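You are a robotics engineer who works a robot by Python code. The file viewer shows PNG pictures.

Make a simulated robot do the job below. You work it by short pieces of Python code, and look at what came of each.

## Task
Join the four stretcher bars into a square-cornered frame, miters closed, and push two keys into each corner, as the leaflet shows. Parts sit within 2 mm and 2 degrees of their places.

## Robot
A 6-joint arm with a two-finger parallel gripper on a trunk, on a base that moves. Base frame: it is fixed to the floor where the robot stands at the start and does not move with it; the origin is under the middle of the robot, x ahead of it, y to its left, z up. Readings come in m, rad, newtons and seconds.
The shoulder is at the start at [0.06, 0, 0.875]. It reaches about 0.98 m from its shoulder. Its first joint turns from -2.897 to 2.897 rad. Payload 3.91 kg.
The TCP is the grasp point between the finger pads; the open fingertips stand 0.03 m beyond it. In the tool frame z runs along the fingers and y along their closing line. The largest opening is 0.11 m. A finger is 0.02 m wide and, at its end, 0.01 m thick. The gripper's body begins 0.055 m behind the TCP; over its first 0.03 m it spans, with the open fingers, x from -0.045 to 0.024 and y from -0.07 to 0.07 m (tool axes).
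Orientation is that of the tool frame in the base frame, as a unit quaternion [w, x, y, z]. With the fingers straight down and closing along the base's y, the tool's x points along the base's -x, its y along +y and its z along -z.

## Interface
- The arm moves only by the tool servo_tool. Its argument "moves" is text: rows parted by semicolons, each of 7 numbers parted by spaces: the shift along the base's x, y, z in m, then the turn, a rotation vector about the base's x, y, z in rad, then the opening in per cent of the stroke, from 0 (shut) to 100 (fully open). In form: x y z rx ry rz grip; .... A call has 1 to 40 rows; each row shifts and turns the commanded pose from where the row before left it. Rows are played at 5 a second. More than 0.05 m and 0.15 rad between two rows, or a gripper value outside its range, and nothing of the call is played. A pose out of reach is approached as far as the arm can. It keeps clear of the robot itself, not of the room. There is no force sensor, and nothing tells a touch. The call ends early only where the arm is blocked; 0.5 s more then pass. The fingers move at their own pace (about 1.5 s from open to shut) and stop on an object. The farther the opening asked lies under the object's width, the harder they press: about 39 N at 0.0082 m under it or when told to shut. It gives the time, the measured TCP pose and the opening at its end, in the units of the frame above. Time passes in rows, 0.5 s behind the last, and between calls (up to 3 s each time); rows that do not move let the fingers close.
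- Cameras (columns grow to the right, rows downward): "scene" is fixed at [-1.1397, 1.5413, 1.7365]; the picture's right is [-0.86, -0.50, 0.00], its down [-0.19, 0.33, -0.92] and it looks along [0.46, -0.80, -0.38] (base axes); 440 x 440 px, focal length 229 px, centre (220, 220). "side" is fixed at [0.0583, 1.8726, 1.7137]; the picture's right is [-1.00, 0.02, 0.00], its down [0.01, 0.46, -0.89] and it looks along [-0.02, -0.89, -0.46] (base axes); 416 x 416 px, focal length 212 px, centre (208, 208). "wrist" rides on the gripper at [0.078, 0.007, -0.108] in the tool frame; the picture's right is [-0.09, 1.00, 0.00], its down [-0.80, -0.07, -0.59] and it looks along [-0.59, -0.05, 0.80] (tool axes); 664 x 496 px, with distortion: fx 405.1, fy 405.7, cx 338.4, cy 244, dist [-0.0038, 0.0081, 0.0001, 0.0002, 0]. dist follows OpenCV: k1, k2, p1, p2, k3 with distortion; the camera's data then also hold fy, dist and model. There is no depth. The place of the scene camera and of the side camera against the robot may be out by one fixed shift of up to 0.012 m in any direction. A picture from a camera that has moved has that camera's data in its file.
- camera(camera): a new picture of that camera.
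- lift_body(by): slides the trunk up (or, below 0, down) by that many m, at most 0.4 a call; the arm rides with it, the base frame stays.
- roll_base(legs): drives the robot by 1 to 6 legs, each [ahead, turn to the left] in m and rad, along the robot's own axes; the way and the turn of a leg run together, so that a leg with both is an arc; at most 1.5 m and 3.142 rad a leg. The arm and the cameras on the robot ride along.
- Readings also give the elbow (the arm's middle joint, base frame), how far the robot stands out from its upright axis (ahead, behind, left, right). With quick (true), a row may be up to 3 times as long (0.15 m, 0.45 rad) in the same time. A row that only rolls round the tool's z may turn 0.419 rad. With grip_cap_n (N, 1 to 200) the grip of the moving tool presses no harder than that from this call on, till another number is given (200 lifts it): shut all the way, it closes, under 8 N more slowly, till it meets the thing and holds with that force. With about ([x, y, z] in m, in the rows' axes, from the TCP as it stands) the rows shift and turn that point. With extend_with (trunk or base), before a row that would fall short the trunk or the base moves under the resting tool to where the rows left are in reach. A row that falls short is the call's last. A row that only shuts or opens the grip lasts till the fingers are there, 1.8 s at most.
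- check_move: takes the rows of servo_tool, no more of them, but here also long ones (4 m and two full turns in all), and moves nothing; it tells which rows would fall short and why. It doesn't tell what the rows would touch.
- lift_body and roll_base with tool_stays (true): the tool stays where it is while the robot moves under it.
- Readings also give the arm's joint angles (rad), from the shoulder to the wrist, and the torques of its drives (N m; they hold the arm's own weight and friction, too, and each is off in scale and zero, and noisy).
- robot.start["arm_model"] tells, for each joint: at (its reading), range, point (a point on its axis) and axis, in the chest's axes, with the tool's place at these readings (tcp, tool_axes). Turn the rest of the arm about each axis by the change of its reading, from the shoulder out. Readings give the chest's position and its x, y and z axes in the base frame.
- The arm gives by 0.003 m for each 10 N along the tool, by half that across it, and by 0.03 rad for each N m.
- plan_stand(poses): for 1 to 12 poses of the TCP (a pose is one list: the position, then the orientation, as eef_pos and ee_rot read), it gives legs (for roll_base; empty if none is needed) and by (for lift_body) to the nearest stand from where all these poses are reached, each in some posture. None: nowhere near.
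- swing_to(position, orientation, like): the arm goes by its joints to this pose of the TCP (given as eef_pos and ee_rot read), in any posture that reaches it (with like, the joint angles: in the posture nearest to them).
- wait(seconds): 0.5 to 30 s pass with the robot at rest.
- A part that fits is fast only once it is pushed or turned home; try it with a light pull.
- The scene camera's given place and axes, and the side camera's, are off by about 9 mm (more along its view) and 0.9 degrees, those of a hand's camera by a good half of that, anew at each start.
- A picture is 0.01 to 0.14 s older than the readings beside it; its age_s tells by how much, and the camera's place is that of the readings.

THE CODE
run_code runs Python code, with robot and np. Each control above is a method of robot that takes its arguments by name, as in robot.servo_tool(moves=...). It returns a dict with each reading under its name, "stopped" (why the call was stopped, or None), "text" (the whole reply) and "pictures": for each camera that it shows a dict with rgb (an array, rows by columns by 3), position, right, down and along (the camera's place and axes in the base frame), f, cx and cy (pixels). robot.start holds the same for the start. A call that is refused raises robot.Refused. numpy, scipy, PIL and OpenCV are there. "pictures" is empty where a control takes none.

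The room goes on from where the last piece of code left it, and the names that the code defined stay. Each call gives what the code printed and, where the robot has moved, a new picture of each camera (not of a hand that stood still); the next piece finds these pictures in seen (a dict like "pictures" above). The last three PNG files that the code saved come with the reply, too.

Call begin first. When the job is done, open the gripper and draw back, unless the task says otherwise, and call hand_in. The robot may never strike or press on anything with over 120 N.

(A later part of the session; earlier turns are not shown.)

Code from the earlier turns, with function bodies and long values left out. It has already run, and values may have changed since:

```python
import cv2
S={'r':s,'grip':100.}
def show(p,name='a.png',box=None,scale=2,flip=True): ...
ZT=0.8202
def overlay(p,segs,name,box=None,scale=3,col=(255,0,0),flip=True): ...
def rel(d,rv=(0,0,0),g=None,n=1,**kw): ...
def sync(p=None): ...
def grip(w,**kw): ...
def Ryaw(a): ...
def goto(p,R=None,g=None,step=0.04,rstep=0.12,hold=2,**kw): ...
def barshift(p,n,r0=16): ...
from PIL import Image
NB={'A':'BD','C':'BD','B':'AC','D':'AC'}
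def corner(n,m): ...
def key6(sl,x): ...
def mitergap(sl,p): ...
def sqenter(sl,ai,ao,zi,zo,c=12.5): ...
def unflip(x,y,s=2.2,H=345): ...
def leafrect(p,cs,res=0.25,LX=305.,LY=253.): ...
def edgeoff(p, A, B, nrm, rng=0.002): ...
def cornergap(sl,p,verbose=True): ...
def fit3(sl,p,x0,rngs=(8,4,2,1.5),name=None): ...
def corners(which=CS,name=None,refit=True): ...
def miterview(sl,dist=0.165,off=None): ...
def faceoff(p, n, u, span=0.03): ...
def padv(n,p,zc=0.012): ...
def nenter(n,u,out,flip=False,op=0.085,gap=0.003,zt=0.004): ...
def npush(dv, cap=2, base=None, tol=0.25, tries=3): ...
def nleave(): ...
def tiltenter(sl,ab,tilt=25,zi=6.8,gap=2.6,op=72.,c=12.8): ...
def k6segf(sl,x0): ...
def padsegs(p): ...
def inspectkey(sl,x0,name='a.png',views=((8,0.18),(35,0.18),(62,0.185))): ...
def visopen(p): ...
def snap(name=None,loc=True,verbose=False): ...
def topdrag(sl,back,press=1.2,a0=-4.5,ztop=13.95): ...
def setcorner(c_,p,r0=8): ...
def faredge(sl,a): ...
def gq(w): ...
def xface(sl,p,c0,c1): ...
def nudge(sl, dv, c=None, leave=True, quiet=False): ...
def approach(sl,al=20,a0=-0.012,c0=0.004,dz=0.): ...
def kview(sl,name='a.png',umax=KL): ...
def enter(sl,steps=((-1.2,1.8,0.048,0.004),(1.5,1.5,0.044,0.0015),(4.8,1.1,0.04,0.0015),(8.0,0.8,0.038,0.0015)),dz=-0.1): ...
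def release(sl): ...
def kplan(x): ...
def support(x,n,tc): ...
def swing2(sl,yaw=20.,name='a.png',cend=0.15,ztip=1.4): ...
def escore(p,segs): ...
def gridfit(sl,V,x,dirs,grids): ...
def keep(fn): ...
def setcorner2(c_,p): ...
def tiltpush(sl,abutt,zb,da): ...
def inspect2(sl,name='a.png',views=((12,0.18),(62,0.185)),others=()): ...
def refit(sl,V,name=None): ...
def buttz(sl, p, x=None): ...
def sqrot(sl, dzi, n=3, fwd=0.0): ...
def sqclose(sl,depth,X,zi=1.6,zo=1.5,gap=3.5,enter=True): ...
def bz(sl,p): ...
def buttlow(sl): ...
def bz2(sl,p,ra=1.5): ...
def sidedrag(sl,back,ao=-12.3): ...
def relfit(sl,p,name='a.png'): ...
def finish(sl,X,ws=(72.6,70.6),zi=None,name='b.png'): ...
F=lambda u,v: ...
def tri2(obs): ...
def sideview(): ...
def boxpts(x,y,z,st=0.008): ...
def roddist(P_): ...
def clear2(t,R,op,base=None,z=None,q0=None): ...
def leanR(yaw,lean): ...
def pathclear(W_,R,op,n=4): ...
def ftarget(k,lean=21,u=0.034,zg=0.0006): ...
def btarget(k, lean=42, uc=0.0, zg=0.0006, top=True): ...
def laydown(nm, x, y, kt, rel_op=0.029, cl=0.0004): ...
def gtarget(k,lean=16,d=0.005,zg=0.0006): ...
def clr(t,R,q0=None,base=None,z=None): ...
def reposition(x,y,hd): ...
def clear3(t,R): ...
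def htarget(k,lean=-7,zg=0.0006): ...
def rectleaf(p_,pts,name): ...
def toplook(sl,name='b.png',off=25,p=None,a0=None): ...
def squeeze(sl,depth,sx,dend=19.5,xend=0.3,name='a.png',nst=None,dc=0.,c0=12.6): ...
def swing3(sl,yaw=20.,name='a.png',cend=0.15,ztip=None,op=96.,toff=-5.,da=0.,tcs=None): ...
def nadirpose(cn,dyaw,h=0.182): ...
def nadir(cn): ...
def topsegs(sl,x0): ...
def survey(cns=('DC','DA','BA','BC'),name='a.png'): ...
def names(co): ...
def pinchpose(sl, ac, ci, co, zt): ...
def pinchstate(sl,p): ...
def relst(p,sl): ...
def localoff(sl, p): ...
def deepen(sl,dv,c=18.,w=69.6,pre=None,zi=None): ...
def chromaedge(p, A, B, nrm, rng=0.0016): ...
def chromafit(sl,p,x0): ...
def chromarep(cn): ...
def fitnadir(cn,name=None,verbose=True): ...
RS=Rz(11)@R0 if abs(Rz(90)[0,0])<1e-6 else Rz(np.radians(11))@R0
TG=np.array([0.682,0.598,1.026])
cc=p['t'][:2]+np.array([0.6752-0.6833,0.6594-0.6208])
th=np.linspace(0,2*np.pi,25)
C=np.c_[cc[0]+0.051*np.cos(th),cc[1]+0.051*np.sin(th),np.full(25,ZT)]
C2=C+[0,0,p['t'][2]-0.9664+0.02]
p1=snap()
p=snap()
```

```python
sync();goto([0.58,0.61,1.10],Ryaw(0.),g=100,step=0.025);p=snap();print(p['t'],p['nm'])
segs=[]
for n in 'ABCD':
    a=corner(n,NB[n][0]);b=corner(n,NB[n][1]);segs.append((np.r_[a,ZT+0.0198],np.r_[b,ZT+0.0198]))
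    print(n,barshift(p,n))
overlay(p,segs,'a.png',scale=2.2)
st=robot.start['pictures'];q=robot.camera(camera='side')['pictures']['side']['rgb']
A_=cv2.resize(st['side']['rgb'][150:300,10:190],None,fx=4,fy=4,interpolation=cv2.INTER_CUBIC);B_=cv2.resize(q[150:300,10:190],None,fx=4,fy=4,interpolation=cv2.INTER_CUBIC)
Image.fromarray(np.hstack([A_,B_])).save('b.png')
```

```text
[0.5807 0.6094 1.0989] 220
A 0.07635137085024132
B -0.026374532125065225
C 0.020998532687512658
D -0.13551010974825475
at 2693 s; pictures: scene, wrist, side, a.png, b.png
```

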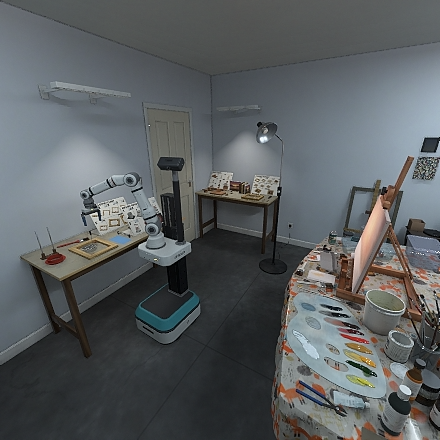

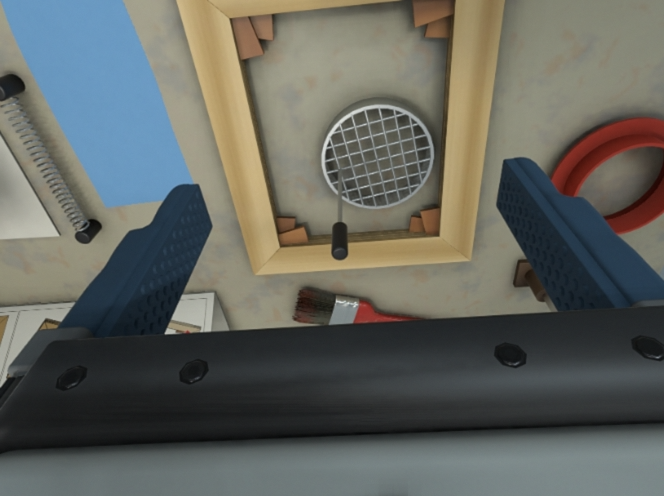

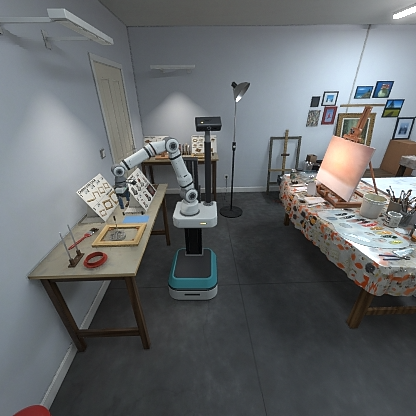

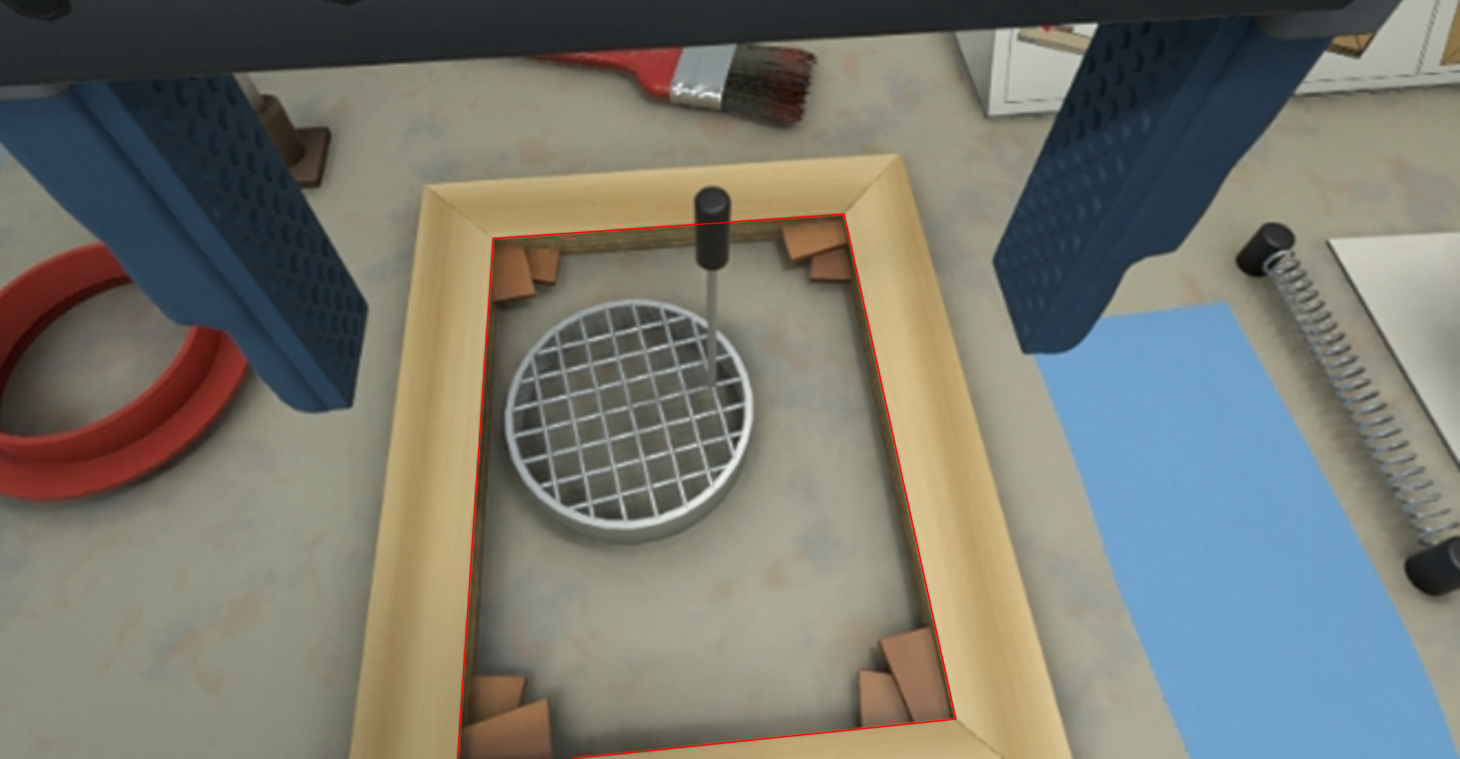

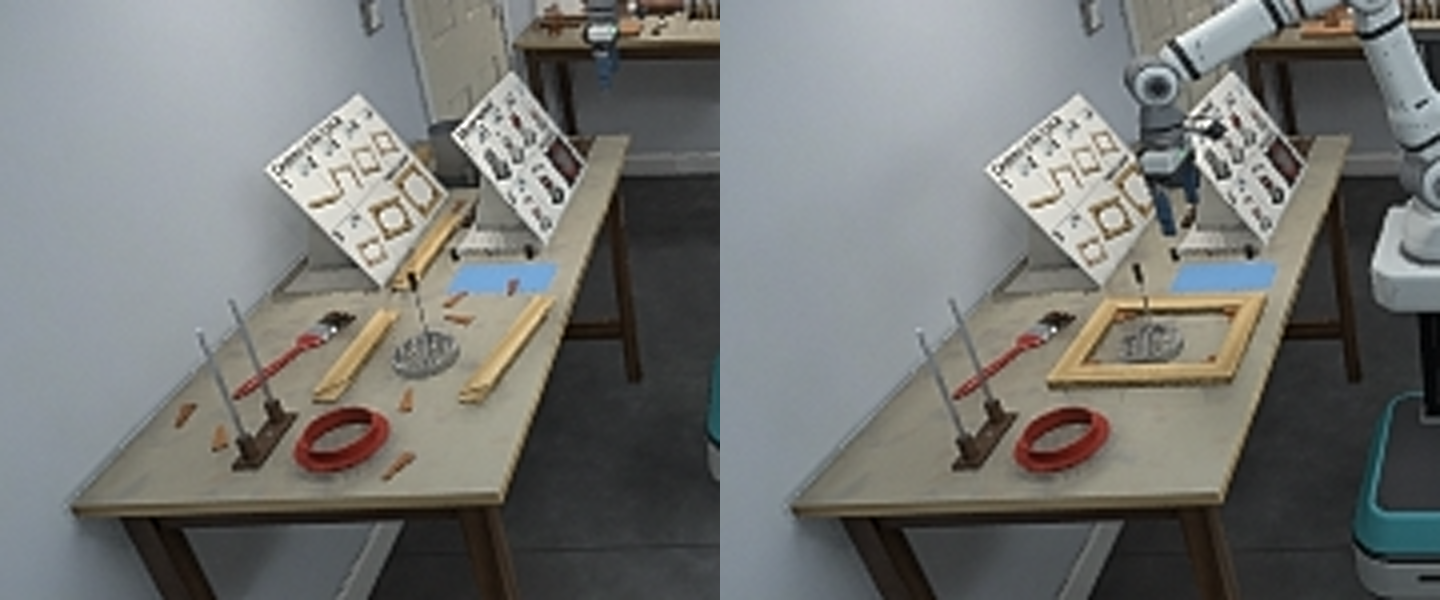

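```python
sync();goto([0.50,0.63,1.17],Ryaw(0.),g=100,step=0.025);robot.wait(seconds=2);p=snap();print(p['t'],p['open'],[round(float(barshift(p,n)),2) for n in 'ABCD'])
show(p,'a.png',box=(100,0,600,345),scale=2.4)
```

```text
[0.5002 0.6298 1.1701] 0.10970515574645293 [0.02, -0.06, 0.12, -0.13]
at 2696 s; pictures: scene, wrist, side, a.png
```

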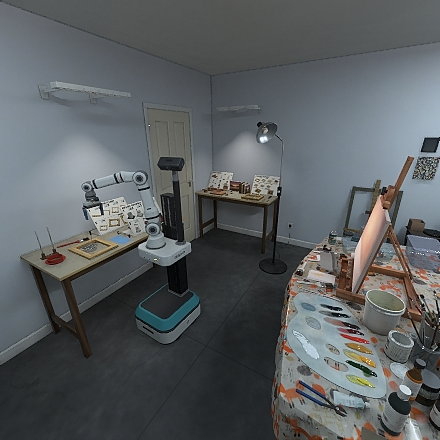

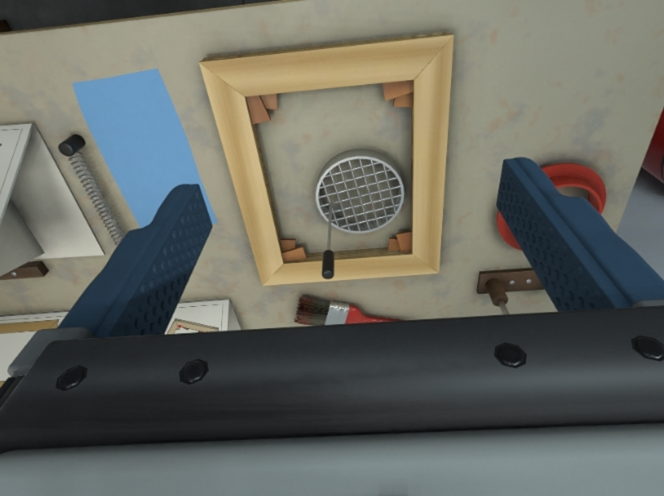

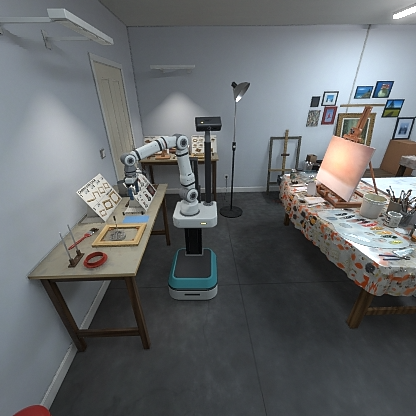

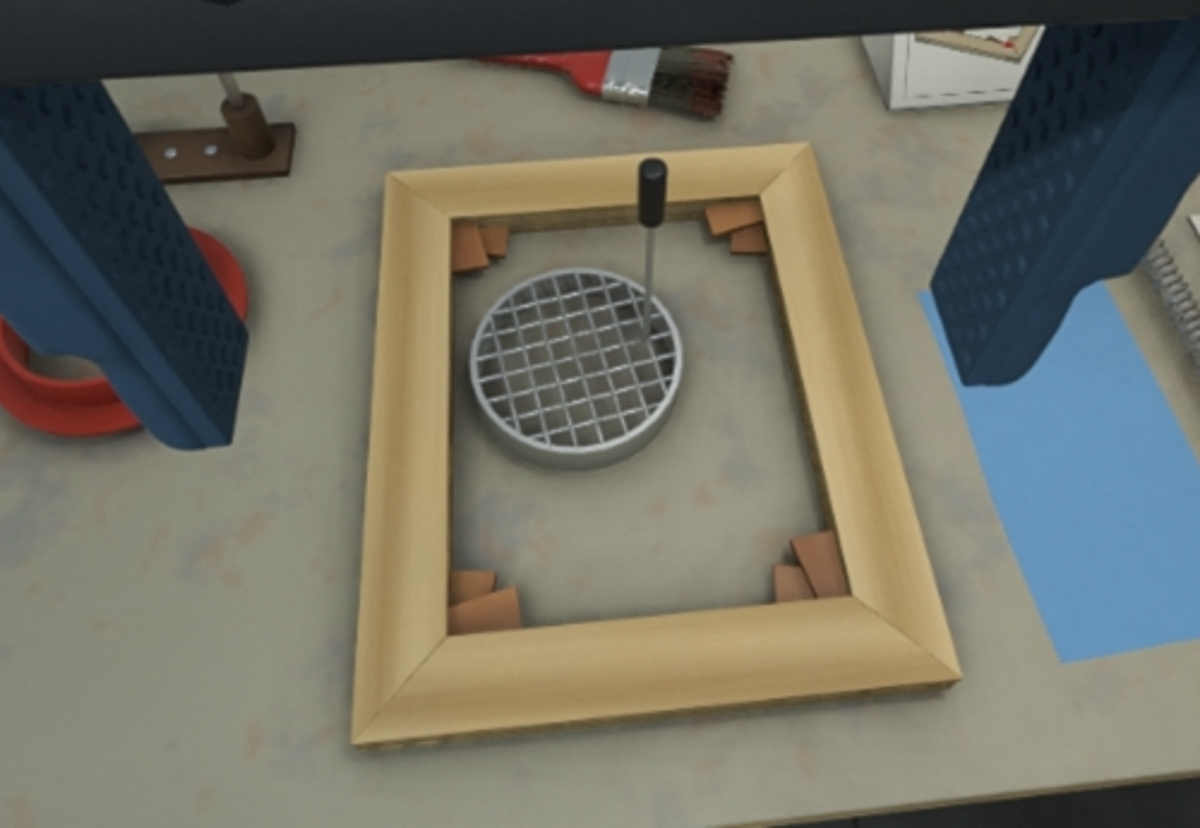

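Request:
hand_in()

```text
Handed in.
```

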